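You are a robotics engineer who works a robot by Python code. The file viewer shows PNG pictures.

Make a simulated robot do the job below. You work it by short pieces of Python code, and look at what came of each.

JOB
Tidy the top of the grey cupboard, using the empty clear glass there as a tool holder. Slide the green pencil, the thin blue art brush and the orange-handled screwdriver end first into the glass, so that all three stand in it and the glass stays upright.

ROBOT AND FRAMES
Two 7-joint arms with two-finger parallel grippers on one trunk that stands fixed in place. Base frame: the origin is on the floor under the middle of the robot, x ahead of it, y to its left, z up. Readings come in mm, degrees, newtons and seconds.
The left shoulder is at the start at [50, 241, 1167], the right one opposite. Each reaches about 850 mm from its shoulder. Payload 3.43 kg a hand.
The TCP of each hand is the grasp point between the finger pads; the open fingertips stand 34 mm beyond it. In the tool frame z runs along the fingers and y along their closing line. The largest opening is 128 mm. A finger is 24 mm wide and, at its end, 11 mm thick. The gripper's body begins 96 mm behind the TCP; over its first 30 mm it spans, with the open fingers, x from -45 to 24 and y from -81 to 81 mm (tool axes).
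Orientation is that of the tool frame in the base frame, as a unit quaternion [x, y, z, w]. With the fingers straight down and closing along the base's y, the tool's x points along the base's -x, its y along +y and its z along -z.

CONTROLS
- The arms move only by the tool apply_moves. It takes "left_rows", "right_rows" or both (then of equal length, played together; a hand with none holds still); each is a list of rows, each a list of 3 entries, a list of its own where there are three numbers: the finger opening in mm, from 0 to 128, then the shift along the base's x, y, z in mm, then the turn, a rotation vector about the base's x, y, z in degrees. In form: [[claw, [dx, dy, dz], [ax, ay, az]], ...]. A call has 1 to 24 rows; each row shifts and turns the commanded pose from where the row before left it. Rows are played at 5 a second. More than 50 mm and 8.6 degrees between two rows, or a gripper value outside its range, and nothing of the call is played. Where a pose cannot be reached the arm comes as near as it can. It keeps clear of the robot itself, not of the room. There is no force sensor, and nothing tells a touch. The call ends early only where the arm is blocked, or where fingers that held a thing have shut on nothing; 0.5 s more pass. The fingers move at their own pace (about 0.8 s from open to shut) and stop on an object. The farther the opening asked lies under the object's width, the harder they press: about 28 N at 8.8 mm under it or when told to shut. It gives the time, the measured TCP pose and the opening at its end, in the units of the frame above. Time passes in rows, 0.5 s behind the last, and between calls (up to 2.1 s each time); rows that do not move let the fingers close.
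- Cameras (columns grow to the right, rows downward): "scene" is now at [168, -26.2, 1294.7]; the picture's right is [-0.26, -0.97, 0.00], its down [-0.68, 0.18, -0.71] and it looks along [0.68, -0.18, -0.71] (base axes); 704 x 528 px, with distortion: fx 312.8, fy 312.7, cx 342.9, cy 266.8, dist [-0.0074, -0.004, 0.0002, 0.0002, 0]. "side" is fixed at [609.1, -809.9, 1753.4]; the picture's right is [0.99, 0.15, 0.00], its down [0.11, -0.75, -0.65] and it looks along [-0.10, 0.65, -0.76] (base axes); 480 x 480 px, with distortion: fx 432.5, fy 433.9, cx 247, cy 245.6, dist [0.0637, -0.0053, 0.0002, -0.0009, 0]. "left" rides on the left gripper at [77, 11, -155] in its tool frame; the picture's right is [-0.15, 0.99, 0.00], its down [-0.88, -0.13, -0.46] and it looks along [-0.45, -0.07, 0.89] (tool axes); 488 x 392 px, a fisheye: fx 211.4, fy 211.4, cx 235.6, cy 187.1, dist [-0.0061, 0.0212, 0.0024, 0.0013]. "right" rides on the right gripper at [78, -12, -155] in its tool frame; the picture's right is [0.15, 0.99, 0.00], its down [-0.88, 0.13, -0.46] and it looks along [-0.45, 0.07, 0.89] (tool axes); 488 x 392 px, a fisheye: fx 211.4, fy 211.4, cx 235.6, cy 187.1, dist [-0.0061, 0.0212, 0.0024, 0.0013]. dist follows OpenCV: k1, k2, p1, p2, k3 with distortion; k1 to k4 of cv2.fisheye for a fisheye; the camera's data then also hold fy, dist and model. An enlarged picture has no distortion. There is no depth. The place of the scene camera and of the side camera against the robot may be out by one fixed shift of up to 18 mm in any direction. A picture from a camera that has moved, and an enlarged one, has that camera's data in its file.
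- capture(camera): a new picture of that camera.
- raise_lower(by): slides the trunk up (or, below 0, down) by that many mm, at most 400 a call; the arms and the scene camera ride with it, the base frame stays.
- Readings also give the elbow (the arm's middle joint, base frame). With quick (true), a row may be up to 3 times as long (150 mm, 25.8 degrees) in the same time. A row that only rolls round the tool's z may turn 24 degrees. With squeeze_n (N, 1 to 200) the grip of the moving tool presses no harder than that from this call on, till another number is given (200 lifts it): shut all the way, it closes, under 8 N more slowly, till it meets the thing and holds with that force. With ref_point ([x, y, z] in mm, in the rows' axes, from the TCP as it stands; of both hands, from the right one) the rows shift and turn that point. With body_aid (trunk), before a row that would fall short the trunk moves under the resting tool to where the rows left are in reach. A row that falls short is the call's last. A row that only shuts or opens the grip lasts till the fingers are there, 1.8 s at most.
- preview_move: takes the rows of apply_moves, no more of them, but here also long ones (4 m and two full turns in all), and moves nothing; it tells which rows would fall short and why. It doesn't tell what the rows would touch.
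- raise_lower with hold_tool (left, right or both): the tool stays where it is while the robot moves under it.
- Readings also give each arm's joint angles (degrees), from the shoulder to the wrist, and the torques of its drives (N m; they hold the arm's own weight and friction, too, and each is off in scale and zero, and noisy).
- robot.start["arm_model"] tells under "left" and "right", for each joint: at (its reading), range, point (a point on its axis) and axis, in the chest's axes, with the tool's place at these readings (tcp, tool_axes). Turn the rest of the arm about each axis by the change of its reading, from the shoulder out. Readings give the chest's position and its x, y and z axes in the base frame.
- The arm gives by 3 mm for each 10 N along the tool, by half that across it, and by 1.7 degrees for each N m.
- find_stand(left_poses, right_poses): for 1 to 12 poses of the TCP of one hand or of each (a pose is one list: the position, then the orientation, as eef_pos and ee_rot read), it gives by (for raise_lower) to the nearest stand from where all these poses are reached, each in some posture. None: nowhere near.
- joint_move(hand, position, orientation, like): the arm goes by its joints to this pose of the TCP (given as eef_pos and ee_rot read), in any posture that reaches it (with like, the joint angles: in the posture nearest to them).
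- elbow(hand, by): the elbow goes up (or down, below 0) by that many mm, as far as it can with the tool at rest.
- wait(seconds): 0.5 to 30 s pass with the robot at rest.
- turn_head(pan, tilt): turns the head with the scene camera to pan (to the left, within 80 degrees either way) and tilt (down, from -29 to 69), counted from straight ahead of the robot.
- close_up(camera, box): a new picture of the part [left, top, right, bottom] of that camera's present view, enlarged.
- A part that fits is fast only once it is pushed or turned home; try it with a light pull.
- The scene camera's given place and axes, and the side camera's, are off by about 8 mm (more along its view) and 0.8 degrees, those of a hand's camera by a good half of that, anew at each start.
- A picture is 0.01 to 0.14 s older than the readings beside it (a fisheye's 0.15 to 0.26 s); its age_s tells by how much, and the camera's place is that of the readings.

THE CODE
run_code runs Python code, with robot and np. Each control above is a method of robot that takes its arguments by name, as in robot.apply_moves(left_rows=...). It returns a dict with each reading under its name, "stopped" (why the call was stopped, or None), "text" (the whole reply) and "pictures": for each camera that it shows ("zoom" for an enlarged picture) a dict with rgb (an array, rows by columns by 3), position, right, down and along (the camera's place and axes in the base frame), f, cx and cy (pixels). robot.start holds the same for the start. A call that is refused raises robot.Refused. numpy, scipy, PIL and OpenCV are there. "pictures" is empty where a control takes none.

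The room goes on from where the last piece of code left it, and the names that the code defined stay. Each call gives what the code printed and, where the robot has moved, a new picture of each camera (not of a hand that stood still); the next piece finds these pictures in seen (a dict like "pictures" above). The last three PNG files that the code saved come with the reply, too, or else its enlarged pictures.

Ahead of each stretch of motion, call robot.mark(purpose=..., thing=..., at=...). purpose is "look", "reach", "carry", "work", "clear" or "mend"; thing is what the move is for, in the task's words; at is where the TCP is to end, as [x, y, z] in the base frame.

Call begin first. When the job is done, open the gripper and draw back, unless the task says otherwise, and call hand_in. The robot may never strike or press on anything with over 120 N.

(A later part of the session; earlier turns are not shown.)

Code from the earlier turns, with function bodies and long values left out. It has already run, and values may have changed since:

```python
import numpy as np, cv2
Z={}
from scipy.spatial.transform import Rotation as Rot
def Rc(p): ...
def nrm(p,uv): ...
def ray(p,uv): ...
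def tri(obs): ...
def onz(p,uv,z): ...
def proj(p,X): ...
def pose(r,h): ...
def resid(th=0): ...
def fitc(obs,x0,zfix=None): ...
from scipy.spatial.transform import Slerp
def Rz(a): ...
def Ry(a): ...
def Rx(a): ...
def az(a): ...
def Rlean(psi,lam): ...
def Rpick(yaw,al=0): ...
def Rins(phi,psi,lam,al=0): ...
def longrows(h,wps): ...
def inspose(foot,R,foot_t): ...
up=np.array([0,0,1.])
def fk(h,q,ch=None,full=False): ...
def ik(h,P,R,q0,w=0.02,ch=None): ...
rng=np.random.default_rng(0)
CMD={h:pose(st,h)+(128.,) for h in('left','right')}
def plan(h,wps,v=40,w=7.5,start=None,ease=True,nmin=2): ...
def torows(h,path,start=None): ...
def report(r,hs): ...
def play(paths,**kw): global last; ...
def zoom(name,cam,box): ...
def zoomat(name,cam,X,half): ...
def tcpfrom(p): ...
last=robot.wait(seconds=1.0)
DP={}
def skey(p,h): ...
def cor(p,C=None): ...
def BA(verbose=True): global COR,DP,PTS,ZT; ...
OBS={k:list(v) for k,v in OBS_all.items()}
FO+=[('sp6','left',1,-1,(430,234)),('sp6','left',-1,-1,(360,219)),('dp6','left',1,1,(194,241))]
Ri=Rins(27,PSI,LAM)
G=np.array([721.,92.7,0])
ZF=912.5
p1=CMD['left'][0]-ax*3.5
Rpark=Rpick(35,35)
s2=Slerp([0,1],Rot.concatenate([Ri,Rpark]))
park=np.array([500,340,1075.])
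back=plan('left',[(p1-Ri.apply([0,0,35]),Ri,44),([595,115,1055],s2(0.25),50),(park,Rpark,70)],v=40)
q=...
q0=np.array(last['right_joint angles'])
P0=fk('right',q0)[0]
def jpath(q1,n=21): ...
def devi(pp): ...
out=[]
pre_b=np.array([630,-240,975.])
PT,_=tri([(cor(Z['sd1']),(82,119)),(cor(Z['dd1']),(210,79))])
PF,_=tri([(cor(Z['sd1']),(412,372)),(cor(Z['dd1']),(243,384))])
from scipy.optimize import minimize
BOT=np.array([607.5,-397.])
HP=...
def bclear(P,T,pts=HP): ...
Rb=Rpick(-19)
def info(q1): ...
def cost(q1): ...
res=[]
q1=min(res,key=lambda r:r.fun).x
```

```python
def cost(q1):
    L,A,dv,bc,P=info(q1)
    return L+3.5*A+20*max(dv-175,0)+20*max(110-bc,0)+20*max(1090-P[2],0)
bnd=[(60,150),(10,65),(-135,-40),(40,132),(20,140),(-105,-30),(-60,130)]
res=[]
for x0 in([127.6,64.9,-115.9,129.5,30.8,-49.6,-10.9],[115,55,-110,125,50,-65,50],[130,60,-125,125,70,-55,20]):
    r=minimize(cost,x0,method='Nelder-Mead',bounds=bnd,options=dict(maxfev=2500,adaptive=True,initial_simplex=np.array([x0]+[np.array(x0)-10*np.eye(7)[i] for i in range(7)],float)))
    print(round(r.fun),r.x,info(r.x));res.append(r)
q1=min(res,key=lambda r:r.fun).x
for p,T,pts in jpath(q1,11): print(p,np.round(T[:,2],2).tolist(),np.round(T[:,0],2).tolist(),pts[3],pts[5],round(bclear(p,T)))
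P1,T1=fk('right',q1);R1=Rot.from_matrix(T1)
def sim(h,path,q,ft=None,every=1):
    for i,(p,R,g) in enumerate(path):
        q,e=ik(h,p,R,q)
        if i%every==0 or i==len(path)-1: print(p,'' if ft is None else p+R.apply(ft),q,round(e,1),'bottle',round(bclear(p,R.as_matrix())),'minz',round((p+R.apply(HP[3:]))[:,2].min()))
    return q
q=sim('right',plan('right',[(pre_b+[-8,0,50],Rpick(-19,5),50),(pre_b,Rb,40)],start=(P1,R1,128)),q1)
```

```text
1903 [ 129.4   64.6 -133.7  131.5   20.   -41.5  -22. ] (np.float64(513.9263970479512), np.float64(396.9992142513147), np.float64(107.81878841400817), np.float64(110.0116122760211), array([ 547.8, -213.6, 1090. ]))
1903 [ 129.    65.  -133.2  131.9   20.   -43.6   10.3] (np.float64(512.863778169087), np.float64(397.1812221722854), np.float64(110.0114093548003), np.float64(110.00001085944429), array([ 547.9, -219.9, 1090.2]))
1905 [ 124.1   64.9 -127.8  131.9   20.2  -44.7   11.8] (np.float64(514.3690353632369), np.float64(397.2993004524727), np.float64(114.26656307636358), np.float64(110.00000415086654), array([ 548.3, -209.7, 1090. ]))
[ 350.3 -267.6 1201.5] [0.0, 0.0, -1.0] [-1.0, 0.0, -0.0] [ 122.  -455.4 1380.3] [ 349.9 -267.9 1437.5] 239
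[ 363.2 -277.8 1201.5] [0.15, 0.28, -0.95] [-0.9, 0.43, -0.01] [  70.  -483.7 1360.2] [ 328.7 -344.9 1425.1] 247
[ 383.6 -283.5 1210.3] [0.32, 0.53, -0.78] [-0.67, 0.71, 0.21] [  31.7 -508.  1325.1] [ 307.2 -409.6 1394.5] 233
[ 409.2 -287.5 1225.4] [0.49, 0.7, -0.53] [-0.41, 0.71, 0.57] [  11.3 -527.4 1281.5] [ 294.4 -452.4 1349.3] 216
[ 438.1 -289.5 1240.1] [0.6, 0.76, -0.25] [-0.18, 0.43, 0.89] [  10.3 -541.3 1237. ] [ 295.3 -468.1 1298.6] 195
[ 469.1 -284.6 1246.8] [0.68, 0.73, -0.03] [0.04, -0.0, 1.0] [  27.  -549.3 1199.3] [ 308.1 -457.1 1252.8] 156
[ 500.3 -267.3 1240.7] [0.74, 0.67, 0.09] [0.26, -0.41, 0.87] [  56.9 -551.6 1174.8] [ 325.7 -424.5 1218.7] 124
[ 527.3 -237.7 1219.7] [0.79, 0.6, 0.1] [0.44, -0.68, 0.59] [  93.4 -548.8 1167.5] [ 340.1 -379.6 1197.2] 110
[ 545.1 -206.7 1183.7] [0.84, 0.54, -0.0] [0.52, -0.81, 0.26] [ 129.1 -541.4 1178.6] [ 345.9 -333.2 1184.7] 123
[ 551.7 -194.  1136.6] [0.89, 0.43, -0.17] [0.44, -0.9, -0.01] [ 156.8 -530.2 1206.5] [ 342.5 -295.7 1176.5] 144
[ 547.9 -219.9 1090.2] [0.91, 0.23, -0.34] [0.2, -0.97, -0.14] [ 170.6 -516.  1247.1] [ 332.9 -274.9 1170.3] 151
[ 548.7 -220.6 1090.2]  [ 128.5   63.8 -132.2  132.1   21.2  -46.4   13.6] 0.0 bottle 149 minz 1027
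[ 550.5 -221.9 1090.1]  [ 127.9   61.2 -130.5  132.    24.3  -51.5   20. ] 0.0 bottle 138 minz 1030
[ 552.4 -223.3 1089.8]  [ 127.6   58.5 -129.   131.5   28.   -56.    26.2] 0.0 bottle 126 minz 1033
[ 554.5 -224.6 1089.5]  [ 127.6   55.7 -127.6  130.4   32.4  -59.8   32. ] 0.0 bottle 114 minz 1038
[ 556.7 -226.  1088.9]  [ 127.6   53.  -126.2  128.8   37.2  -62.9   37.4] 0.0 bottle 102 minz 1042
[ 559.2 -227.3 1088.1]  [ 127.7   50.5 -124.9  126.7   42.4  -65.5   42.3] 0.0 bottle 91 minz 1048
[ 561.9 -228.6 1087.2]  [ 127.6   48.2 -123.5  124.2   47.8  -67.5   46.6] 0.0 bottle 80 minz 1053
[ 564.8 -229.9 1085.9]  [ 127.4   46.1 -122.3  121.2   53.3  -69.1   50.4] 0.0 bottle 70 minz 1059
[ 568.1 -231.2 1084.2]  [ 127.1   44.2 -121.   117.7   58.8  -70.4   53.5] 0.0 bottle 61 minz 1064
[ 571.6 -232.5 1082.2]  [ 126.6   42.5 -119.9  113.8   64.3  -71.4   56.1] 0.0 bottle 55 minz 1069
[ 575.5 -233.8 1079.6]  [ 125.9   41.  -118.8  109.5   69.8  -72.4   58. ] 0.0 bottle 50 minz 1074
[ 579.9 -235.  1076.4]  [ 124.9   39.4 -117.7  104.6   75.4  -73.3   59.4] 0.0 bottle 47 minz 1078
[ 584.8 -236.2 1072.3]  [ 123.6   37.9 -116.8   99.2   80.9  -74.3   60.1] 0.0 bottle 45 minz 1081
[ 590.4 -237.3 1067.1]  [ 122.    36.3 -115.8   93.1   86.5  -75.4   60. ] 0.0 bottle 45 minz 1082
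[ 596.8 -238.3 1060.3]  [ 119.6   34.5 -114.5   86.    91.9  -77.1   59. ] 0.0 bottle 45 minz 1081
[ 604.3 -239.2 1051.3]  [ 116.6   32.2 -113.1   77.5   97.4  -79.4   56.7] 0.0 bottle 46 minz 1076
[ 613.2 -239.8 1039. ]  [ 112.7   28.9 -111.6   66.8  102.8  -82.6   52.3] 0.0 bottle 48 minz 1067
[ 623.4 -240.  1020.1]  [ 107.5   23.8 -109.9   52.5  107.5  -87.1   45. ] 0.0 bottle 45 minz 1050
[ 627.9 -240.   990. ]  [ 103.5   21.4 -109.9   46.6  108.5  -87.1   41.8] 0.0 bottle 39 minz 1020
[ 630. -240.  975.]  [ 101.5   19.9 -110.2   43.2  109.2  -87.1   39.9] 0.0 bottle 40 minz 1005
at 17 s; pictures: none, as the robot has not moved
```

```python
FL=Rz(180)
RbJ=Rpick(-19)*FL
for P,yaw in [([490,-220,1125.],-19),([490,-220,1125.],20),([530,-225,1125.],20),([520,-200,1125.],50)]:
    P=np.array(P);R=Rpick(yaw)*FL
    qj,e=ik('right',P,R,np.array([124,39,-104,85,-65,100,20.]))
    J=jpath(qj,13);pp=np.array([j[0] for j in J]);RR=Rot.from_matrix(np.array([j[1] for j in J]))
    print(P,yaw,qj,e,'dev',devi(pp),'sink',P[2]-pp[:,2].min(),'rot',np.degrees((RR[1:]*RR[:-1].inv()).magnitude().sum()+(RR[-1]*RbJ.inv()).magnitude()),'L',np.linalg.norm(np.diff(pp,axis=0),axis=1).sum()+np.linalg.norm(pp[-1]-pre_b),'bottle',min(bclear(j[0],j[1]) for j in J))
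gb=np.array([630.5,-239.8,935.5])
q=sim('right',plan('right',[(pre_b,RbJ,40),(gb,RbJ,40)],start=(P,R,128)),qj,every=3)
print('brush carry')
RiJ=Rins(58,125,21)*FL;axb=Rlean(125,21).apply(up);ftb=np.array([-142,0,33.]);bi=inspose(G-18*az(125)+up*ZF,RiJ,ftb)
s3=Slerp([0,1],Rot.concatenate([RbJ,RiJ]))
q=sim('right',plan('right',[(gb+[0,10,60],s3(0.02),0),([625,-110,1110],s3(.4),0),(bi+axb*125,RiJ,0),(bi,RiJ,0)],start=(gb,RbJ,0)),q,ftb,every=2)
print('to sd')
RsJ=Rpick(0,22)*FL;gs=np.array([645,-558,917])-RsJ.apply([0,0,22]);s4=Slerp([0,1],Rot.concatenate([RiJ,RsJ]))
q=sim('right',plan('right',[(bi-RiJ.apply([0,0,50]),RiJ,40),([520,-250,1100],s4(.6),50),([520,-480,1100],s4(.9),60),(gs-RsJ.apply([0,0,60]),RsJ,60),(gs,RsJ,60)],start=(bi,RiJ,0)),q,every=3)
print('sd carry')
RsiJ=Rins(55,5,21,22)*FL;axs=Rlean(5,21).apply(up);fts=RsJ.inv().apply(np.array([497,-558,917])-gs);si=inspose(G-20*az(5)+up*ZF,RsiJ,fts);s5=Slerp([0,1],Rot.concatenate([RsJ,RsiJ]))
q=sim('right',plan('right',[(gs+[-20,0,80],s5(.05),0),([600,-500,1180],s5(.25),0),([640,-300,1230],s5(.5),0),(si+axs*125,RsiJ,0),(si,RsiJ,0)],start=(gs,RsJ,0)),q,fts,every=2)
```

```text
[ 490. -220. 1125.] -19 [ 126.6   36.7 -109.7   83.6  -61.9   96.7   62.5] 0.0063747392487065605 dev 162.8843498369146 sink 39.884194366753945 rot 230.88789174402845 L 687.8300669736195 bottle 71.97532732791761
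[ 490. -220. 1125.] 20 [ 123.4   37.5 -104.8   83.6  -64.7   99.2   24.8] 0.0001220271747720772 dev 167.06577001590355 sink 40.612402466058256 rot 233.70495971959227 L 688.9700571278061 bottle 71.98518201670623
[ 530. -225. 1125.] 20 [ 120.7   32.4 -105.3   71.7  -66.2   99.9   17.9] 0.0037636669900323132 dev 184.86164274504597 sink 57.550156738537225 rot 238.328671226894 L 721.4121659325036 bottle 36.63319926073305
[ 520. -200. 1125.] 50 [ 119.4   31.3 -101.7   74.4  -67.   100.5   -7.3] 0.006413558989387324 dev 179.8212671831866 sink 51.68269531205965 rot 243.94478784574187 L 726.2464953893407 bottle 34.285857166166146
[ 525.5 -202.1 1124.8]  [ 119.2   30.7 -102.1   72.7  -67.1  100.5   -5. ] 0.0 bottle 110 minz 1155
[ 558.8 -214.6 1116.5]  [ 117.    27.1 -103.7   62.5  -68.4  100.2    9.3] 0.0 bottle 80 minz 1146
[ 592.2 -227.  1090. ]  [ 112.9   23.4 -105.4   52.3  -69.8   98.3   23.6] 0.0 bottle 60 minz 1120
[ 625.2 -238.7 1016.7]  [ 104.7   20.1 -107.5   43.4  -71.7   91.8   38. ] 0.0 bottle 45 minz 1047
[ 630.5 -239.8  935.5]  [  97.3   20.4 -109.    44.   -73.3   83.7   40.5] 0.0 bottle 39 minz 966
brush carry
[ 630.5 -237.7  955.2] [ 496.2 -192.   921.5] [  99.2   20.4 -108.6   44.4  -73.    85.4   40.7] 0.0 bottle 41 minz 985
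[ 629.8 -213.2 1029. ] [ 496.1 -178.3  982.7] [ 106.9   22.6 -106.2   52.7  -73.6   86.2   42.1] 0.0 bottle 70 minz 1055
[ 627.5 -175.4 1070.1] [ 501.  -160.6  999.1] [ 111.7   27.6 -103.8   68.   -77.6   78.1   43.4] 0.0 bottle 104 minz 1090
[ 625.6 -137.4 1096.3] [ 514.2 -140.1 1002.2] [ 112.9   31.2 -100.5   79.5  -84.    69.6   43.3] 0.0 bottle 142 minz 1112
[ 625.2  -95.2 1115.8] [ 535.8 -111.5 1001.7] [112.3  33.  -98.4  87.8 -91.2  60.2  42.4] 0.0 bottle 170 minz 1130
[ 627.5  -47.9 1130.2] [ 565.5  -73.1 1000.7] [110.5  32.6 -97.4  92.5 -99.6  49.7  41. ] 0.0 bottle 202 minz 1144
[ 631.7    1.7 1142.2] [ 600.6  -27.2 1002.7] [ 107.5   30.6  -96.8   93.5 -108.9   38.6   39. ] 0.0 bottle 241 minz 1150
[ 637.6   52.5 1152.7] [ 638.9   25.5 1009.5] [ 103.4   26.7  -96.1   90.4 -117.5   26.9   34.7] 0.0 bottle 288 minz 1134
[ 646.8  104.2 1162.2] [ 679.8   84.6 1021.6] [ 101.3   20.4  -98.6   82.  -119.8   11.6   26.4] 0.0 bottle 292 minz 1118
[ 669.3  119.5 1129. ] [716.5 105.1 991.8] [  99.8   15.  -107.2   71.7 -121.6   -3.7   25.5] 0.0 bottle 279 minz 1074
[ 681.5   98.1 1063.5] [728.7  83.7 926.3] [  91.9   16.1 -107.5   68.  -122.9   -9.1   20.5] 0.0 bottle 254 minz 1008
[ 684.2   92.4 1049.7] [731.3  78.  912.5] [  90.5   16.2 -108.    66.9 -123.5  -10.7   20.2] 0.0 bottle 248 minz 994
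to sd
[ 672.9   76.1 1052.5]  [  89.9   20.7 -105.6   72.4 -123.7   -8.7   17.8] 0.0 bottle 234 minz 997
[ 610.5  -24.7 1070.5]  [  87.    44.2  -94.7   99.8 -125.8    6.5   17. ] 0.0 bottle 184 minz 1026
[ 553.8 -123.2 1088.7]  [  95.    61.8  -92.   119.7 -119.6   30.7   29.1] 0.0 bottle 125 minz 1078
[ 521.4 -225.7 1099.5]  [ 104.5   72.   -89.5  122.4 -100.8   53.6   28.4] 0.0 bottle 82 minz 1118
[ 520.  -345.6 1100. ]  [108.9  77.7 -89.4 110.5 -89.7  68.4  18.2] 0.0 bottle 11 minz 1121
[ 520.  -465.5 1100. ]  [111.9  77.7 -90.8  92.  -87.1  80.9   7.7] 0.0 bottle 45 minz 1124
[ 575.6 -543.4 1043.9]  [104.9  66.1 -94.3  64.3 -87.1  77.9  -3. ] 0.0 bottle 38 minz 1071
[ 631.9 -558.   952. ]  [ 92.1  52.5 -94.1  40.3 -82.4  67.9 -13.2] 0.0 bottle 45 minz 980
[ 636.8 -558.   937.4]  [ 90.3  50.8 -94.1  37.4 -81.4  66.4 -14.7] 0.0 bottle 45 minz 965
sd carry
[ 631.2 -558.   956.5] [ 491.6 -558.6  934.7] [ 92.5  53.2 -93.9  41.1 -82.   67.9 -13.4] 0.0 bottle 45 minz 984
[ 614.3 -557.2 1034.1] [ 476.4 -561.2 1003.9] [100.5  59.  -91.6  48.3 -82.3  74.3 -13. ] 0.0 bottle 47 minz 1057
[ 605.2 -539.6 1111. ] [ 470.7 -547.6 1068.9] [107.6  61.3 -88.4  51.8 -80.7  79.7 -12.6] 0.0 bottle 28 minz 1128
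[ 600.  -500.8 1179.3] [ 471.9 -512.8 1121. ] [112.1  63.  -84.4  57.3 -77.1  81.2 -10. ] 0.0 bottle 74 minz 1188
[ 610.2 -429.  1210.7] [ 490.7 -443.2 1136.7] [110.5  64.  -80.7  68.2 -74.   74.5  -2.8] 0.0 bottle 96 minz 1212
[ 627.  -352.9 1226.2] [ 515.6 -367.4 1140.6] [109.6  62.  -81.2  76.2 -72.7  64.9   4.1] 0.0 bottle 99 minz 1222
[ 646.6 -276.  1229.8] [ 545.1 -289.5 1132.4] [107.4  58.6 -82.8  82.2 -73.1  52.3   9.1] 0.0 bottle 122 minz 1214
[ 671.2 -200.4 1226.7] [ 581.5 -211.3 1118.2] [103.   52.5 -82.9  84.  -75.8  39.3  12.1] 0.0 bottle 112 minz 1195
[ 698.7 -126.  1220.9] [ 621.6 -132.7 1102.8] [ 98.3  43.8 -83.   80.9 -78.4  27.   12. ] 0.0 bottle 150 minz 1175
[ 727.8  -52.5 1212.2] [ 663.8  -53.7 1086.3] [ 91.4  32.4 -79.1  72.4 -76.9  17.9   3.4] 0.0 bottle 190 minz 1154
[ 757.8   19.9 1198.6] [ 707.1   25.4 1066.9] [ 79.8  15.6 -61.7  56.3 -68.7  18.4 -24.9] 0.0 bottle 224 minz 1129
[ 784.8   82.6 1164.5] [ 745.7   94.9 1029.3] [ 76.7  -7.1 -34.7  23.9 -54.2  30.4 -73.4] 0.0 bottle 266 minz 1086
[ 758.8   81.2 1089.5] [719.7  93.5 954.4] [ 63.3  -2.8 -36.6  38.7 -53.5  26.3 -76. ] 0.0 bottle 249 minz 1011
[ 740.1   78.7 1047.7] [701.1  91.  912.5] [ 56.3  -1.3 -35.9  44.3 -52.9  25.5 -79.6] 0.0 bottle 246 minz 970
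at 17 s; pictures: none, as the robot has not moved
```

```python
cands=[]
for P in([540,-210,1075.],[555,-215,1050.]):
  for al in(50,60):
    for roll in(0,30,-30,-50):
        P=np.array(P);R=Rpick(-5,al)*Rz(roll)
        qj,e=ik('right',P,R,np.array([124,56,-125,128,35,-60,40.]))
        print(P,al,roll,qj,round(e,1),np.array(info(qj)[:4]));cands.append((P,R,qj))
```

```text
[ 540. -210. 1075.] 50 0 [ 120.2   49.8 -112.   124.6   56.   -72.4   87.2] 0.0 [729.7 419.6 212.5  84.1]
[ 540. -210. 1075.] 50 30 [ 116.2   50.8 -107.4  124.6   55.1  -74.8  115.5] 0.0 [735.  443.7 217.6 103.6]
[ 540. -210. 1075.] 50 -30 [ 124.3   48.6 -116.7  124.6   56.9  -69.9   58.9] 0.0 [726.4 410.9 207.1  84.2]
[ 540. -210. 1075.] 50 -50 [ 127.1   47.6 -120.   124.5   57.6  -68.1   40.2] 0.0 [725.7 410.5 203.3  97.9]
[ 540. -210. 1075.] 60 0 [ 114.4   51.6 -111.3  130.5   38.9  -76.1   94.7] 0.0 [653.9 419.5 185.8  82.5]
[ 540. -210. 1075.] 60 30 [ 109.2   52.6 -105.5  130.5   38.   -78.3  121.9] 0.0 [659.  444.1 191.5  98. ]
[ 540. -210. 1075.] 60 -30 [ 119.8   50.  -117.4  130.5   39.7  -73.6   67.8] 0.0 [652.4 408.4 179.5  84.7]
[ 540. -210. 1075.] 60 -50 [ 123.6   48.6 -121.7  130.5   40.2  -71.8   50.1] 0.0 [654.4 406.3 175.   99.9]
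[ 555. -215. 1050.] 50 0 [ 115.9   49.7 -112.9  122.3   51.5  -70.1   87.5] 0.0 [691.6 417.8 204.9  74.1]
[ 555. -215. 1050.] 50 30 [ 111.6   50.8 -107.9  122.3   50.6  -72.4  115.5] 0.0 [698.  442.  211.   78.4]
[ 555. -215. 1050.] 50 -30 [ 120.3   48.3 -118.2  122.3   52.4  -67.5   59.7] 0.0 [687.7 409.  198.2  77.2]
[ 555. -215. 1050.] 50 -50 [ 123.4   47.1 -121.8  122.3   53.   -65.5   41.3] 0.0 [687.  408.6 193.4  92.6]
[ 555. -215. 1050.] 60 0 [ 109.9   51.5 -112.2  127.7   33.9  -73.7   95.2] 0.0 [619.  418.  178.5  72.8]
[ 555. -215. 1050.] 60 30 [ 104.5   52.6 -106.1  127.7   33.1  -75.7  122.1] 0.0 [624.8 442.9 184.9  71.8]
[ 555. -215. 1050.] 60 -30 [ 115.5   49.8 -118.5  127.7   34.7  -71.4   68.6] 0.0 [617.3 406.6 171.2  77.5]
[ 555. -215. 1050.] 60 -50 [ 119.4   48.3 -123.1  127.7   35.2  -69.7   51.3] 0.0 [619.5 404.4 165.7  92.9]
at 17 s; pictures: none, as the robot has not moved
```

```python
P=np.array([545,-205,1078.]);R=Rpick(-5,63)*Rz(-55)
qj,e=ik('right',P,R,np.array([122,54,-122,130,35,-68,45.]));print(qj,e,info(qj))
robot.mark(purpose='reach',thing='thin blue art brush',at=gb.tolist())
last=robot.joint_move(hand='right',position=P.tolist(),orientation=R.as_quat().tolist(),like=qj.tolist())
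CMD['right']=(P,R,128.);report(last,['right']);print(last['text'])
```

```text
[ 121.    47.9 -120.3  130.6   35.7  -73.8   46.9] 0.0006851708884007025 (np.float64(642.9181060322246), np.float64(404.84700288984135), np.float64(170.31729683912027), np.float64(111.22852968212132), array([ 545., -205., 1078.]))
stopped None t 22.2 []
right [ 545.4 -204.8 1077.9] err [ 0.4  0.2 -0.1] [ 0.2 -0.3  0. ] grip 128.1 q [117.2, 49.4, -116.3, 130.8, 34.4, -75.4, 44.8] elb [245.4, -464.1, 1259.4] chest [0.8, -0.5, 1167.3]
time_s: 22.2
left_eef_pos: [499.6, 337.0, 1073.5]
left_ee_rot: [-0.289, 0.909, 0.09, 0.287]
left_grip_width: 69.5
left_joint angles: [134.7, 55.1, -124.4, 116.7, -101.9, 83.4, -87.8]
left_joint torques: [11.27, -3.44, 6.31, -1.77, -0.54, 0.06, 0.12]
left_elbow: [195.0, 485.0, 1293.3]
right_eef_pos: [545.4, -204.8, 1077.9]
right_ee_rot: [-0.359, 0.772, -0.261, 0.455]
right_grip_width: 128.1
right_joint angles: [117.2, 49.4, -116.3, 130.8, 34.4, -75.4, 44.8]
right_joint torques: [14.65, -1.23, 5.05, -2.31, -0.81, -0.16, -0.1]
right_elbow: [245.4, -464.1, 1259.4]
trunk travel left (down, up): [-338.0, 63.0]
chest position: [0.8, -0.5, 1167.3]
chest axes: [[1.0, 0.0, 0.0], [0.0, 1.0, 0.0], [0.0, 0.0, 1.0]]
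head pan, tilt: [-15.0, 45.0]
at 22 s; pictures: scene, right, side
```

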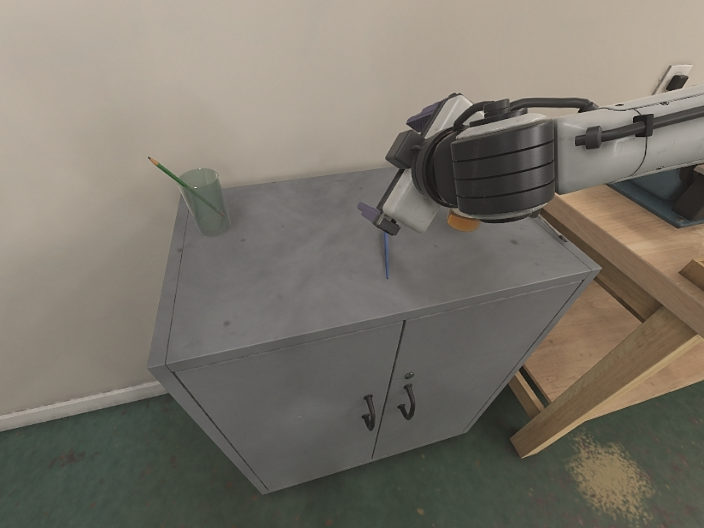

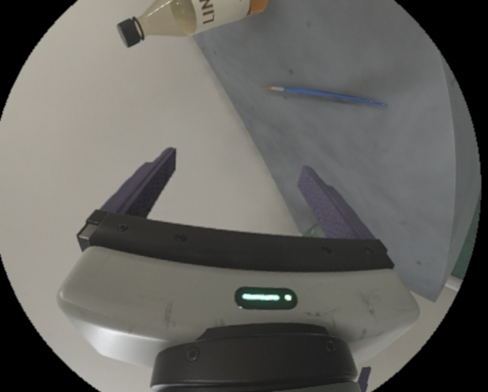

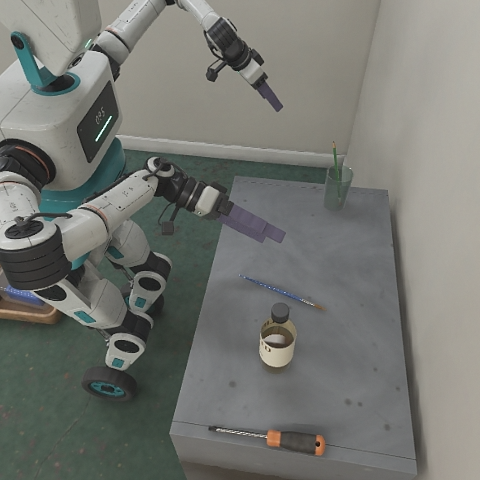

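```python
zoom('rb2','right',[255,40,400,140]);zoom('db3','side',[230,245,335,350]);zoom('rbot','right',[105,0,280,70])
for n in('bend','btip','bfer','spot2','spot3','spot5'): print(n,proj(cor(Z['rb2']),PTS[n]),proj(cor(Z['db3']),PTS[n]))
Rb=Rpick(-19);Rbi=Rins(25,125,21);axb=Rlean(125,21).apply(up);ftb=np.array([142,0,33.]);bi=inspose(G-18*az(125)+up*ZF,Rbi,ftb)
Rs=Rpick(0,22);gs=np.array([645,-558,917])-Rs.apply([0,0,22]);Rsi=Rins(0,-35,21,22);axs=Rlean(-35,21).apply(up);fts=Rs.inv().apply(np.array([497,-558,917])-gs);si=inspose(G-20*az(-35)+up*ZF,Rsi,fts)
r=robot.preview_move(right_rows=longrows('right',[(gb+up*50,Rb,40),(gb,Rb,40),(gb+up*80,Rb,40),(bi+axb*125,Rbi,40),(bi,Rbi,40),(bi-Rbi.apply([0,0,60]),Rbi,40),([500,-400,1130],Rpick(0,50),60),(gs-Rs.apply([0,0,70]),Rs,60),(gs,Rs,60),(gs+[-30,0,100],Rs,60),([600,-400,1230],Rpick(0,55),60),(si+axs*125,Rsi,60),(si,Rsi,60)]));print(r['text'])
```

```text
bend [[367.3 313.6]] [[ 40.8 137.5]]
btip [[ 22.7 307.8]] [[440.6 297.3]]
bfer [[ 74.7 309.9]] [[330.1 251.1]]
spot2 [[ 95.1 260.4]] [[274.5 286.7]]
spot3 [[165.2  89.3]] [[117.6 345. ]]
spot5 [[ 75.2 329.9]] [[362.7 241. ]]
every row is in reach
at 22 s; pictures: scene, side, 092_zoom.png, 093_zoom.png, 094_zoom.png
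```

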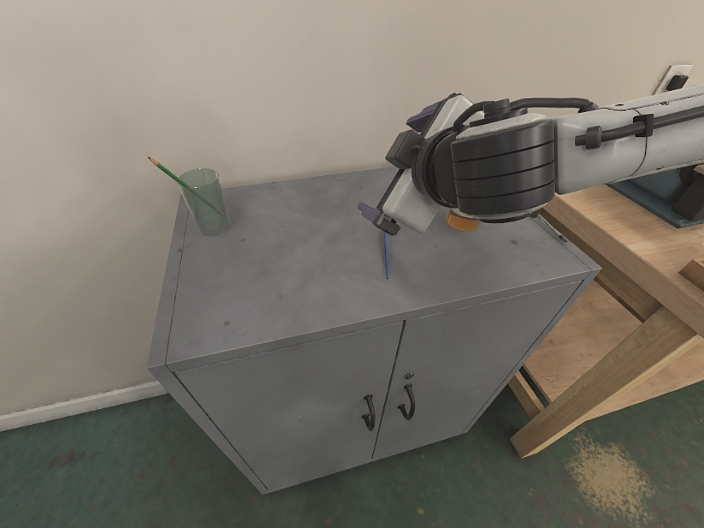

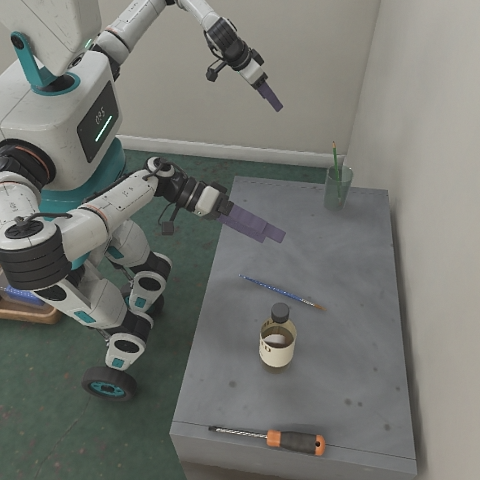

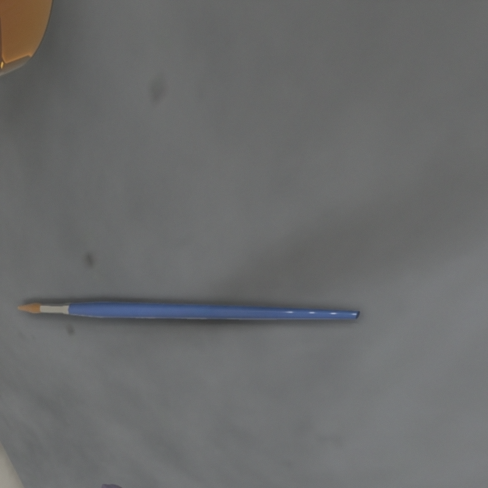

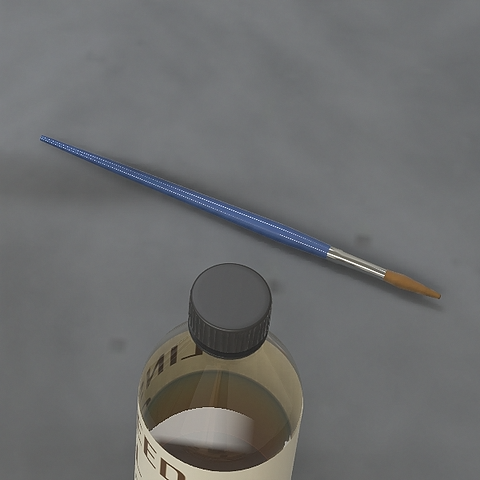

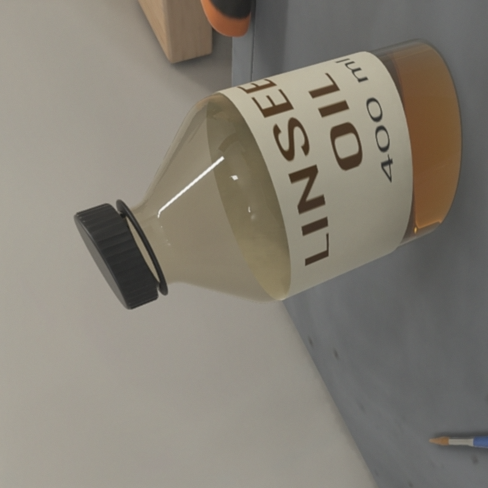

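```python
for n,uv in dict(bend=(358,314),btip=(16,309),bfer=(69,310),spot2=(89,260),spot3=(157,90),spot5=(70,331)).items(): OBS[n].append(('rb2',uv))
BA()
print('cap',tri([(cor(Z['ds']),(308,31)),(cor(Z['rbot']),(99,262))]))
print('bottle',fitc({'rbot':[(432,44),(455,85),(462,140),(455,195),(441,226)],'ss':[(101,325),(120,342),(155,351),(185,345)],'ds':[(255,178),(270,195),(292,201),(318,194)]},[607,-397,35],ZT))
d=PTS['btip']-PTS['bend'];yawb=np.degrees(np.arctan2(d[1],d[0]));gb=PTS['bend']+141*az(yawb);gb[2]=935.7;Rb=Rpick(yawb);print(gb,yawb)
s3=Slerp([0,1],Rot.concatenate([CMD['right'][1],Rb]))
path=plan('right',[([598,-222,1035],s3(0.72),55),(gb+up*28,Rb,40)],v=35,w=8)
q=sim('right',path,np.array(last['right_joint angles']),every=2)
pv=robot.preview_move(right_rows=torows('right',path))['text'];print(pv)
if 'every row' in pv:
    robot.mark(purpose='reach',thing='thin blue art brush',at=gb.tolist())
    play({'right':path})
    zoom('rb4','right',[150,20,350,240]);zoom('rb5','right',[190,125,290,225]);zoom('db4','side',[230,235,335,340]);print(tcpfrom(Z['rb4'])[0])
```

```text
rms 0.3920251827302804 max 1.6840023213623059 w 11.43840610919501 zt 900.1407401788441 +- 0.7615810565437621
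scene [2.44, 6.47, 3.27, 0.38, -0.04, -0.22]
side [-2.75, 11.17, -3.05, -0.0, 0.12, 0.06]
left [1.2, -2.53, -2.33, 0.34, 0.63, 0.11]
right [-5.77, 4.61, -6.74, 0.07, 0.41, 0.36]
left [ 370.6   30.8 1255.6] [1.35, -0.39, -0.75, -0.02, -0.04, -0.02]
left [513.7 125.2 972.3] [0.86, -0.03, -0.02, 0.0, -0.02, 0.0]
left [608.9 124.8 938.1] [0.63, -0.16, 0.45, -0.01, 0.01, -0.0]
right [ 349.4 -267.1 1201.5] [0.32, -0.31, -0.0, -0.04, -0.0, 0.02]
right [ 544.4 -203.7 1078.2] [-0.18, 0.28, -1.75, 0.05, 0.14, 0.06]
ptip [532.4 157.2 903.1]
pend [446.4   4.2 904.1]
pfer [458.1  25.7 903.9]
cornFL [426.3 173.1 898.8]
spot1 [472.3  69.6 900.1]
bend [ 497.  -193.9  901.7]
btip [ 710.  -267.   907.5]
bfer [ 653.9 -247.7  907.3]
spot2 [ 627.8 -268.3  900.1]
spot3 [ 554.1 -313.2  900.2]
stip [ 497.7 -557.6  905.8]
sneck [ 605.8 -557.9  912. ]
spot4 [ 527.2 -465.4  900.1]
cornFR [ 426.4 -573.2  899.9]
spot5 [ 670.5 -234.2  900.2]
spot6 [665.   39.  900.2]
pend2 [535.2   2.2 903.1]
pfer2 [547.1  22.5 904. ]
ptip2 [624.3 152.6 903.8]
cap (array([ 606.4, -400.4, 1091.7]), array([0.9, 0.9]))
bottle (array([ 608. , -400.9,   31.5]), np.float64(2.2725607114329343))
[ 630.3 -239.7  935.7] -18.93928735267123
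[ 547.  -205.1 1077.8]  [ 117.9   47.6 -115.2  128.7   39.6  -76.4   45.7] 0.0 bottle 107 minz 1037
[ 556.7 -207.  1073.6]  [ 119.    42.4 -112.3  119.2   55.9  -78.4   49.1] 0.0 bottle 90 minz 1048
[ 569.1 -210.9 1064.4]  [ 118.1   38.3 -110.3  107.6   69.6  -79.6   50.2] 0.0 bottle 76 minz 1054
[ 583.3 -216.2 1050.9]  [ 115.6   34.5 -109.    94.    81.5  -81.1   49.8] 0.0 bottle 66 minz 1055
[ 598.9 -222.4 1033.9]  [ 111.    30.6 -106.7   78.3   91.2  -84.1   48.1] 0.0 bottle 59 minz 1051
[ 617.9 -232.4  994.5]  [ 103.6   25.6 -104.9   59.1   98.9  -86.4   44.9] 0.0 bottle 51 minz 1021
[ 630.3 -239.7  963.7]  [  98.1   20.7 -103.5   43.5  102.9  -88.2   40.6] 0.0 bottle 41 minz 994
every row is in reach
stopped None t 25.3 []
right [ 629.8 -238.9  961.3] err [-0.5  0.8 -2.4] [-0.1  0.1 -0.1] grip 41.5 q [95.9, 20.8, -98.1, 43.2, 98.1, -90.1, 41.0] elb [347.0, -332.1, 1196.3] chest [0.3, 0.9, 1167.4]
[ 630.6 -238.7  961.3]
at 25 s; pictures: scene, right, side, 099_zoom.png, 100_zoom.png, 101_zoom.png
```

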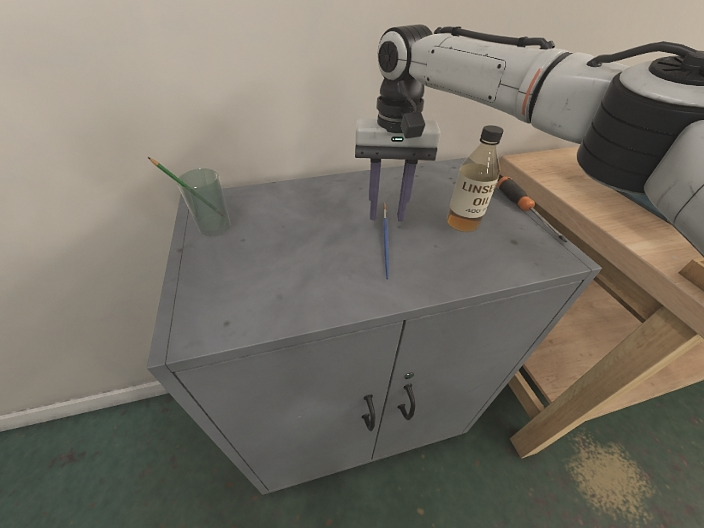

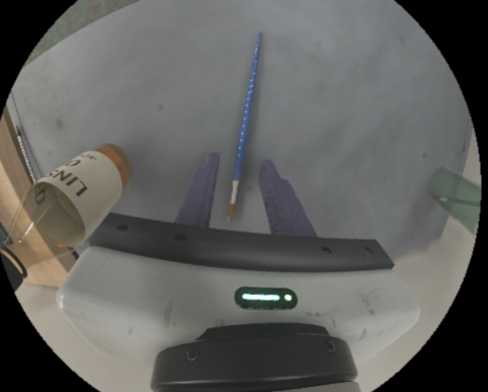

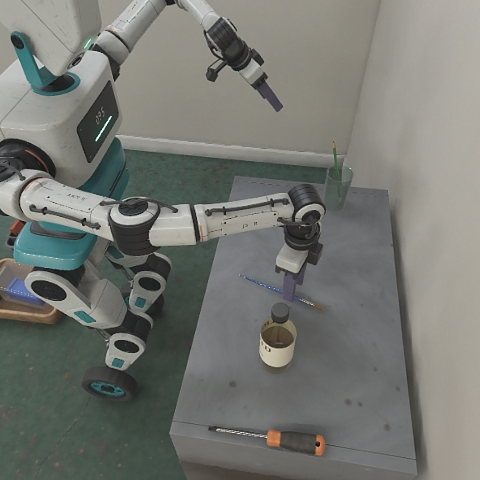

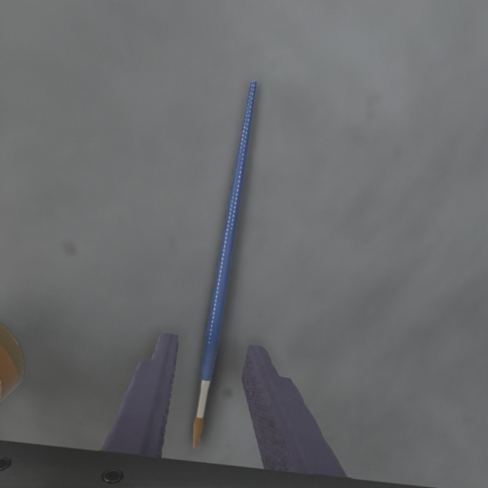

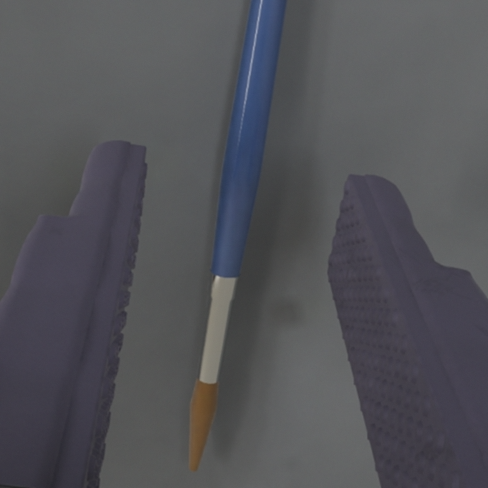

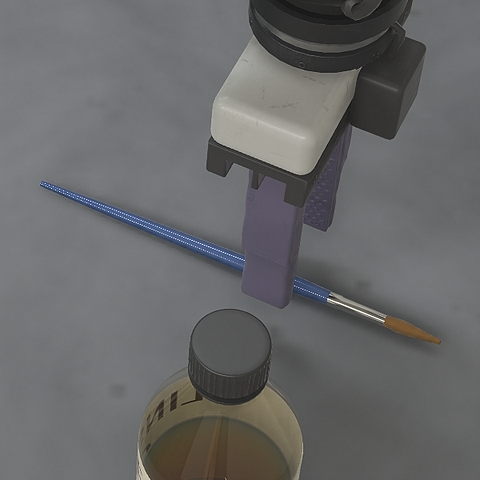

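```python
OBS['bend'].append(('rb4',(253,81)));OBS['spot3'].append(('rb4',(70,248)))
for n,uv in dict(btip=(193,471),bfer=(225,274),spot5=(288,312)).items(): OBS[n].append(('rb5',uv))
FO+=[('rb5','right',1,-1,(146,147)),('rb5','right',1,1,(349,175)),('db4','right',-1,1,(326,231))]
BA(False)
t,R=tcpfrom(Z['rb4']);t=t+DP[skey(Z['rb4'],'right')][:3];print('tcp',t)
print([R.inv().apply(PTS[n]-t) for n in('bend','bfer','btip')],'belly',R.inv().apply(onz(cor(Z['rb5']),(222,180),906)-t),R.inv().apply(onz(cor(Z['rb5']),(258,186),906)-t))
d=PTS['btip']-PTS['bend'];yawb=np.degrees(np.arctan2(d[1],d[0]));gb=PTS['bend']+141*az(yawb);gb[2]=ZT+34+1.8;print(gb,yawb)
CMD['right']=(t,Rb,40.)
if np.linalg.norm((gb-t)[:2])<5:
    robot.mark(purpose='reach',thing='thin blue art brush',at=gb.tolist())
    play({'right':plan('right',[(gb,Rb,32)],v=12)+[(gb,Rb,0.)]})
    zoom('rb6','right',[150,10,350,230]);zoom('db6','side',[230,235,335,340]);print(tcpfrom(Z['rb6'])[0])
```

```text
rms 0.39431928935486127 max 1.6906354150986973 w 11.449563445788474 zt 899.8407203215727 +- 0.6820119695693302
tcp [ 630.1 -239.3  962. ]
[array([140.5,   0.1,  60.7]), array([-25. ,   0.5,  55. ]), array([-84.6,   0.4,  55. ])] belly [-1.2 -3.6 56. ] [-1.5  5.  56. ]
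[ 630.5 -239.5  935.6] -18.936235581279547
stopped None t 27.2 []
right [ 630.5 -240.9  935.6] err [-0.  -1.4 -0. ] [-0.2  0.2 -0.1] grip 7.7 q [94.2, 20.9, -100.7, 43.4, 99.3, -86.9, 41.0] elb [348.2, -332.5, 1185.8] chest [0.3, 0.9, 1167.7]
[ 630.9 -240.   936.3]
at 27 s; pictures: scene, right, side, 104_zoom.png, 105_zoom.png
```

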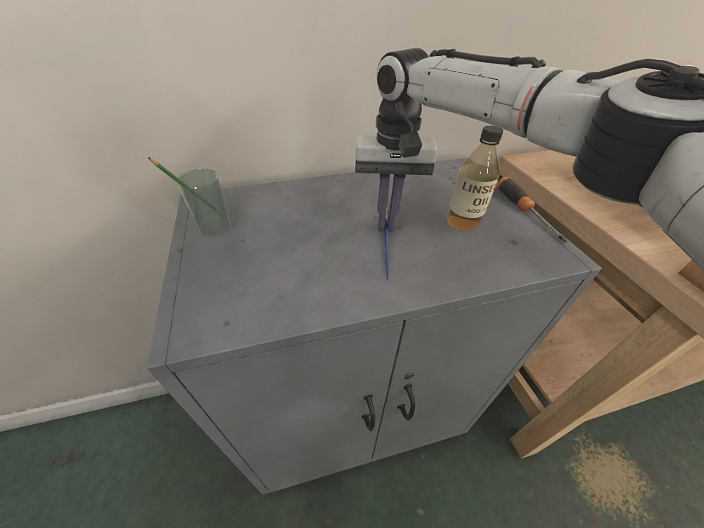

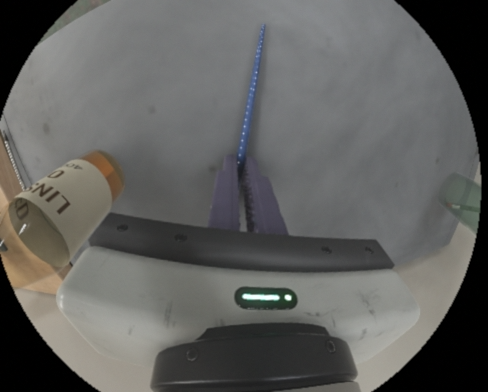

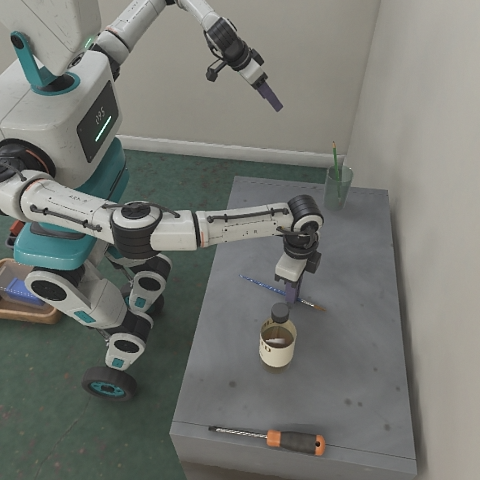

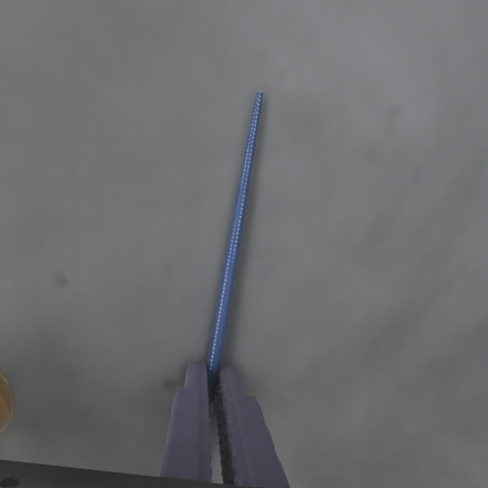

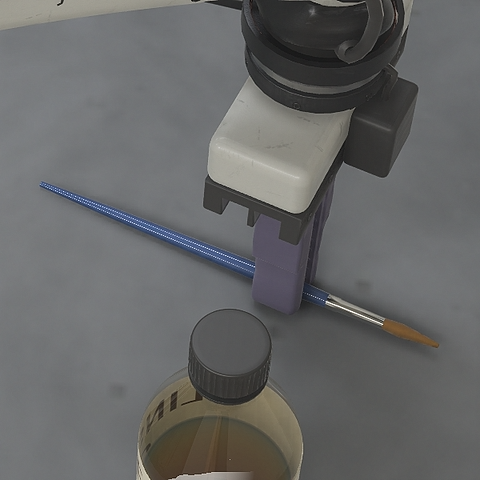

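```python
U=az(30);V=az(120)
Rbi=Rins(30,125,22);axb=Rlean(125,22).apply(up);ftb=np.array([141,0,34.])
footb=G-18*V-4*U+up*(ZF+2);bi=inspose(footb,Rbi,ftb);preb=bi+axb*128-12*V
s3=Slerp([0,1],Rot.concatenate([Rb,Rbi]));p0=CMD['right'][0]
path=plan('right',[(p0+[0,4,38],s3(0.02),0),([634,-130,1110],s3(.42),0),(preb+[-6,-70,3],s3(.86),0),(preb,Rbi,0)],v=40,w=7)
q=np.array(last['right_joint angles']);ok=True
for p,R,g in path:
    f=p+R.apply(ftb);q,e=ik('right',p,R,q);rr=np.linalg.norm((f-G)[:2]);print(p,f,round(rr),q,round(bclear(p,R.as_matrix())))
    ok&=(rr>70 or f[2]>1024) and f[2]>908
pv=robot.preview_move(right_rows=torows('right',path+[(bi,Rbi,0)]))['text'];print(pv,ok)
if ok and 'every row' in pv:
    robot.mark(purpose='carry',thing='thin blue art brush',at=bi.tolist())
    play({'right':path})
    f=preb+Rbi.apply(ftb);print(f)
    for n,c,hf in[('re','right',90),('de','side',65),('le','left',50)]:
        zoomat(n,c,f+up*10,hf);print(n,proj(cor(Z[n]),f))
```

```text
[ 630.5 -238.   954.5] [ 497.3 -193.3  918.7] 363 [  96.2   21.7 -100.3   45.4   99.4  -87.7   41.6] 42
[ 630.6 -231.   991.5] [ 498.2 -190.6  948.1] 360 [100.1  23.6 -99.5  51.   98.6 -88.2  43.5] 48
[ 631.  -217.5 1023. ] [ 501.5 -184.8  966.4] 354 [103.6  26.2 -98.9  59.4  96.4 -86.   46.2] 66
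[ 631.5 -202.9 1045.6] [ 506.6 -178.1  976.1] 345 [106.1  28.3 -98.3  66.7  93.6 -83.1  48.4] 79
[ 632.  -187.8 1063.9] [ 513.6 -170.5  982. ] 335 [107.9  29.8 -97.9  73.2  90.3 -79.9  50.5] 94
[ 632.6 -172.  1079.6] [ 522.2 -162.   986. ] 323 [108.8  31.  -96.9  78.9  86.1 -77.1  52.4] 109
[ 633.2 -155.3 1093.3] [ 532.3 -152.3  989.1] 309 [109.5  31.8 -96.2  84.   81.5 -74.2  54.3] 127
[ 633.8 -137.5 1105.5] [ 543.8 -140.9  991.8] 293 [109.7  32.3 -95.6  88.5  76.4 -71.4  56.3] 146
[ 634.4 -117.8 1116.7] [ 556.6 -127.   994.6] 274 [109.5  32.2 -95.1  92.4  70.8 -68.8  58.4] 168
[ 634.9  -95.6 1127.6] [ 570.4 -110.   998.5] 253 [109.2  31.5 -94.7  95.5  64.6 -66.4  60.7] 192
[ 635.5  -71.4 1138. ] [ 585.1  -90.2 1003.3] 228 [108.6  30.2 -94.6  97.8  58.  -64.2  63. ] 213
[ 636.   -45.5 1147.3] [ 600.5  -68.  1008.5] 201 [107.9  28.3 -94.8  99.4  50.9 -62.1  65.4] 234
[ 636.7  -18.3 1155.2] [ 616.6  -43.8 1013.8] 172 [107.   26.1 -95.3 100.1  43.4 -60.1  67.9] 256
[ 637.5    9.5 1161.2] [ 633.1  -17.9 1018.8] 141 [105.5  23.5 -95.8 100.   35.2 -58.3  70.2] 278
[ 638.5   37.7 1164.8] [ 649.9    9.1 1023.1] 110 [103.5  20.7 -96.3  99.   26.5 -56.4  72.3] 301
[ 639.7   65.7 1165.8] [ 666.8   37.  1026.2] 78 [101.   17.8 -96.9  97.1  17.3 -54.3  74.3] 323
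[ 642.    95.  1165.3] [ 684.5   67.  1029.5] 45 [ 98.2  14.4 -97.4  93.8   7.7 -51.6  76.3] 348
[ 644.3  118.3 1163.9] [ 698.3   91.4 1032. ] 23 [ 95.9  11.5 -97.7  90.2   0.  -49.2  78.1] 367
[ 645.4  130.1 1162.8] [ 705.   104.  1033.2] 20 [ 93.9  10.1 -97.   88.1  -4.1 -47.8  78.1] 378
every row is in reach True
stopped None t 31.6 []
right [ 647.9  131.6 1166.7] err [2.5 1.5 3.9] [0.3 0.1 0. ] grip 7.6 q [99.0, 9.0, -102.7, 87.4, -3.1, -47.5, 84.8] elb [356.7, -273.7, 1209.2] chest [-1.1, -0.6, 1166.2]
[ 705.   104.  1033.2]
re [[237.6 127.5]]
de [[237.9 249.1]]
le [[177.2  69.5]]
at 32 s; pictures: scene, right, side, 110_zoom.png, 112_zoom.png, 114_zoom.png
```

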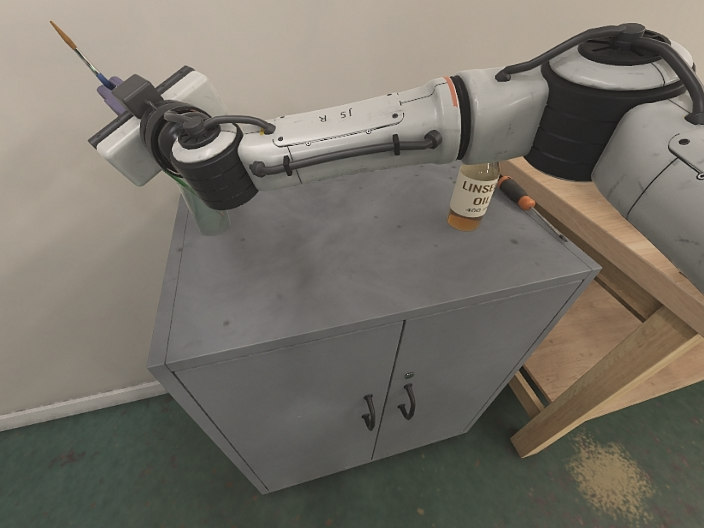

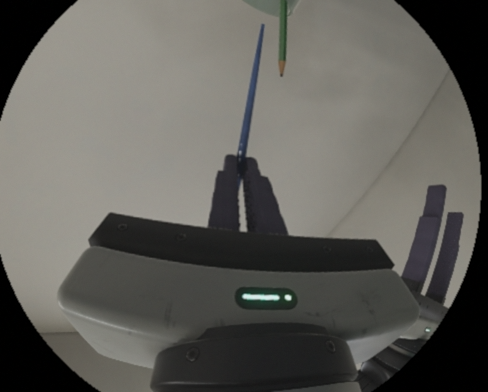

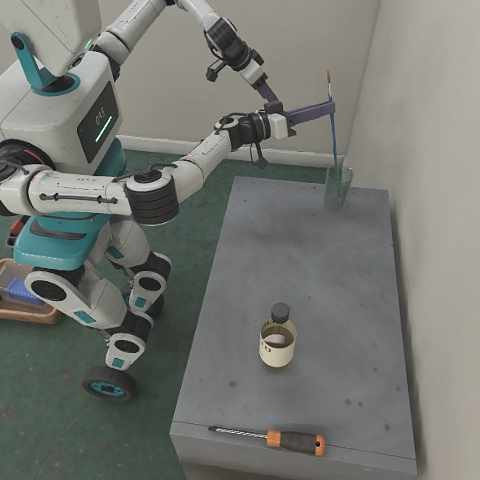

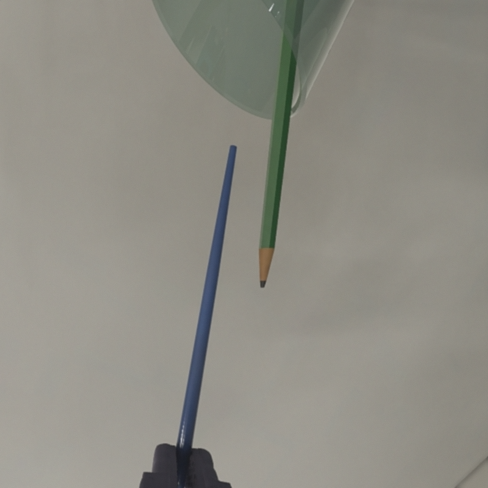

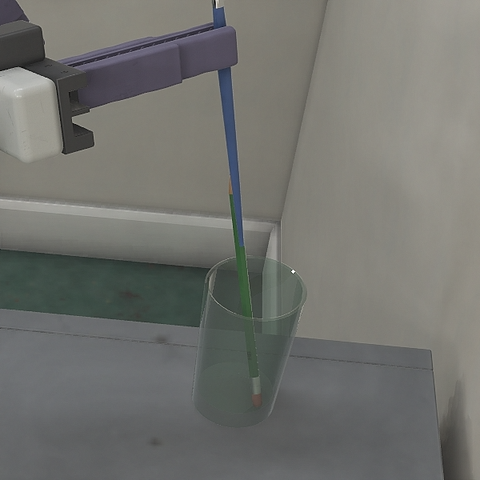

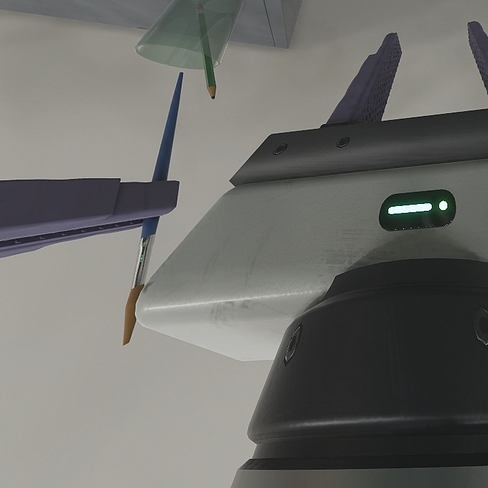

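```python
def uvh(X): X=np.array(X);return np.array([(X-G)@U,(X-G)@V,X[2]-ZF])
fm,e=tri([(cor(Z['re']),(233,146)),(cor(Z['de']),(242,248)),(cor(Z['le']),(181,72))]);print(fm,e,uvh(fm))
pt,e=tri([(cor(Z['re']),(263,287)),(cor(Z['de']),(230,176)),(cor(Z['le']),(213,99))]);print(pt,e,uvh(pt),uvh(PT),uvh(PF))
fe,e=tri([(cor(Z['de']),(219,9)),(cor(Z['le']),(148,236))]);print(fe,e,uvh(fe))
t,R=tcpfrom(Z['re']);print(t,R.inv().apply(fm-t),R.inv().apply(fe-t))
print('final fingertip',uvh(t+R.apply([0,0,34])+footb-fm),'ferrule',uvh(fe+footb-fm))
```

```text
[ 708.   106.5 1035.2] [2.3 2.1 0.5] [ -4.4  18.4 122.7]
[ 694.6  147.1 1068. ] [2.6 4.2 2. ] [  4.3  60.4 155.5] [  4.7  60.8 154.3] [  4.2 -25.    2.6]
[ 668.8  154.1 1187.5] [1.1 1.1] [-14.5  79.3 275. ]
[ 646.7  131.8 1167.1] [143.4   0.1  35.1] [-20.8   0.5  31. ]
final fingertip [-10.4  34.8 135.2] ferrule [-14.2  42.9 154.3]
at 32 s; pictures: none, as the robot has not moved
```

```python
footb=G-18*V-2.5*U+up*(ZF+2)
tgt=CMD['right'][0]+(footb-fm)
robot.mark(purpose='carry',thing='thin blue art brush',at=tgt.tolist())
play({'right':plan('right',[(tgt,Rbi,0)],v=18)})
for n,c,hf in[('rf','right',95),('df','side',55),('lf','left',50)]:
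    zoomat(n,c,footb+axb*90,hf);print(n,proj(cor(Z[n]),footb))
t,R=tcpfrom(Z['rf']);print(uvh(t+R.apply([142,0,35])))
```

```text
stopped None t 33.8 []
right [ 665.7   99.2 1044.3] err [ 0.5 -0.3  2.2] [ 0.3 -0.1 -0.2] grip 7.6 q [83.4, 11.8, -105.4, 82.2, -25.6, -45.4, 95.3] elb [354.2, -285.7, 1128.9] chest [0.9, -0.5, 1166.8]
rf [[270.9  56.5]]
df [[252.7 371.6]]
lf [[316.1 156.9]]
[ -5.1 -18.5   2. ]
at 34 s; pictures: scene, right, side, 118_zoom.png, 120_zoom.png, 122_zoom.png
```

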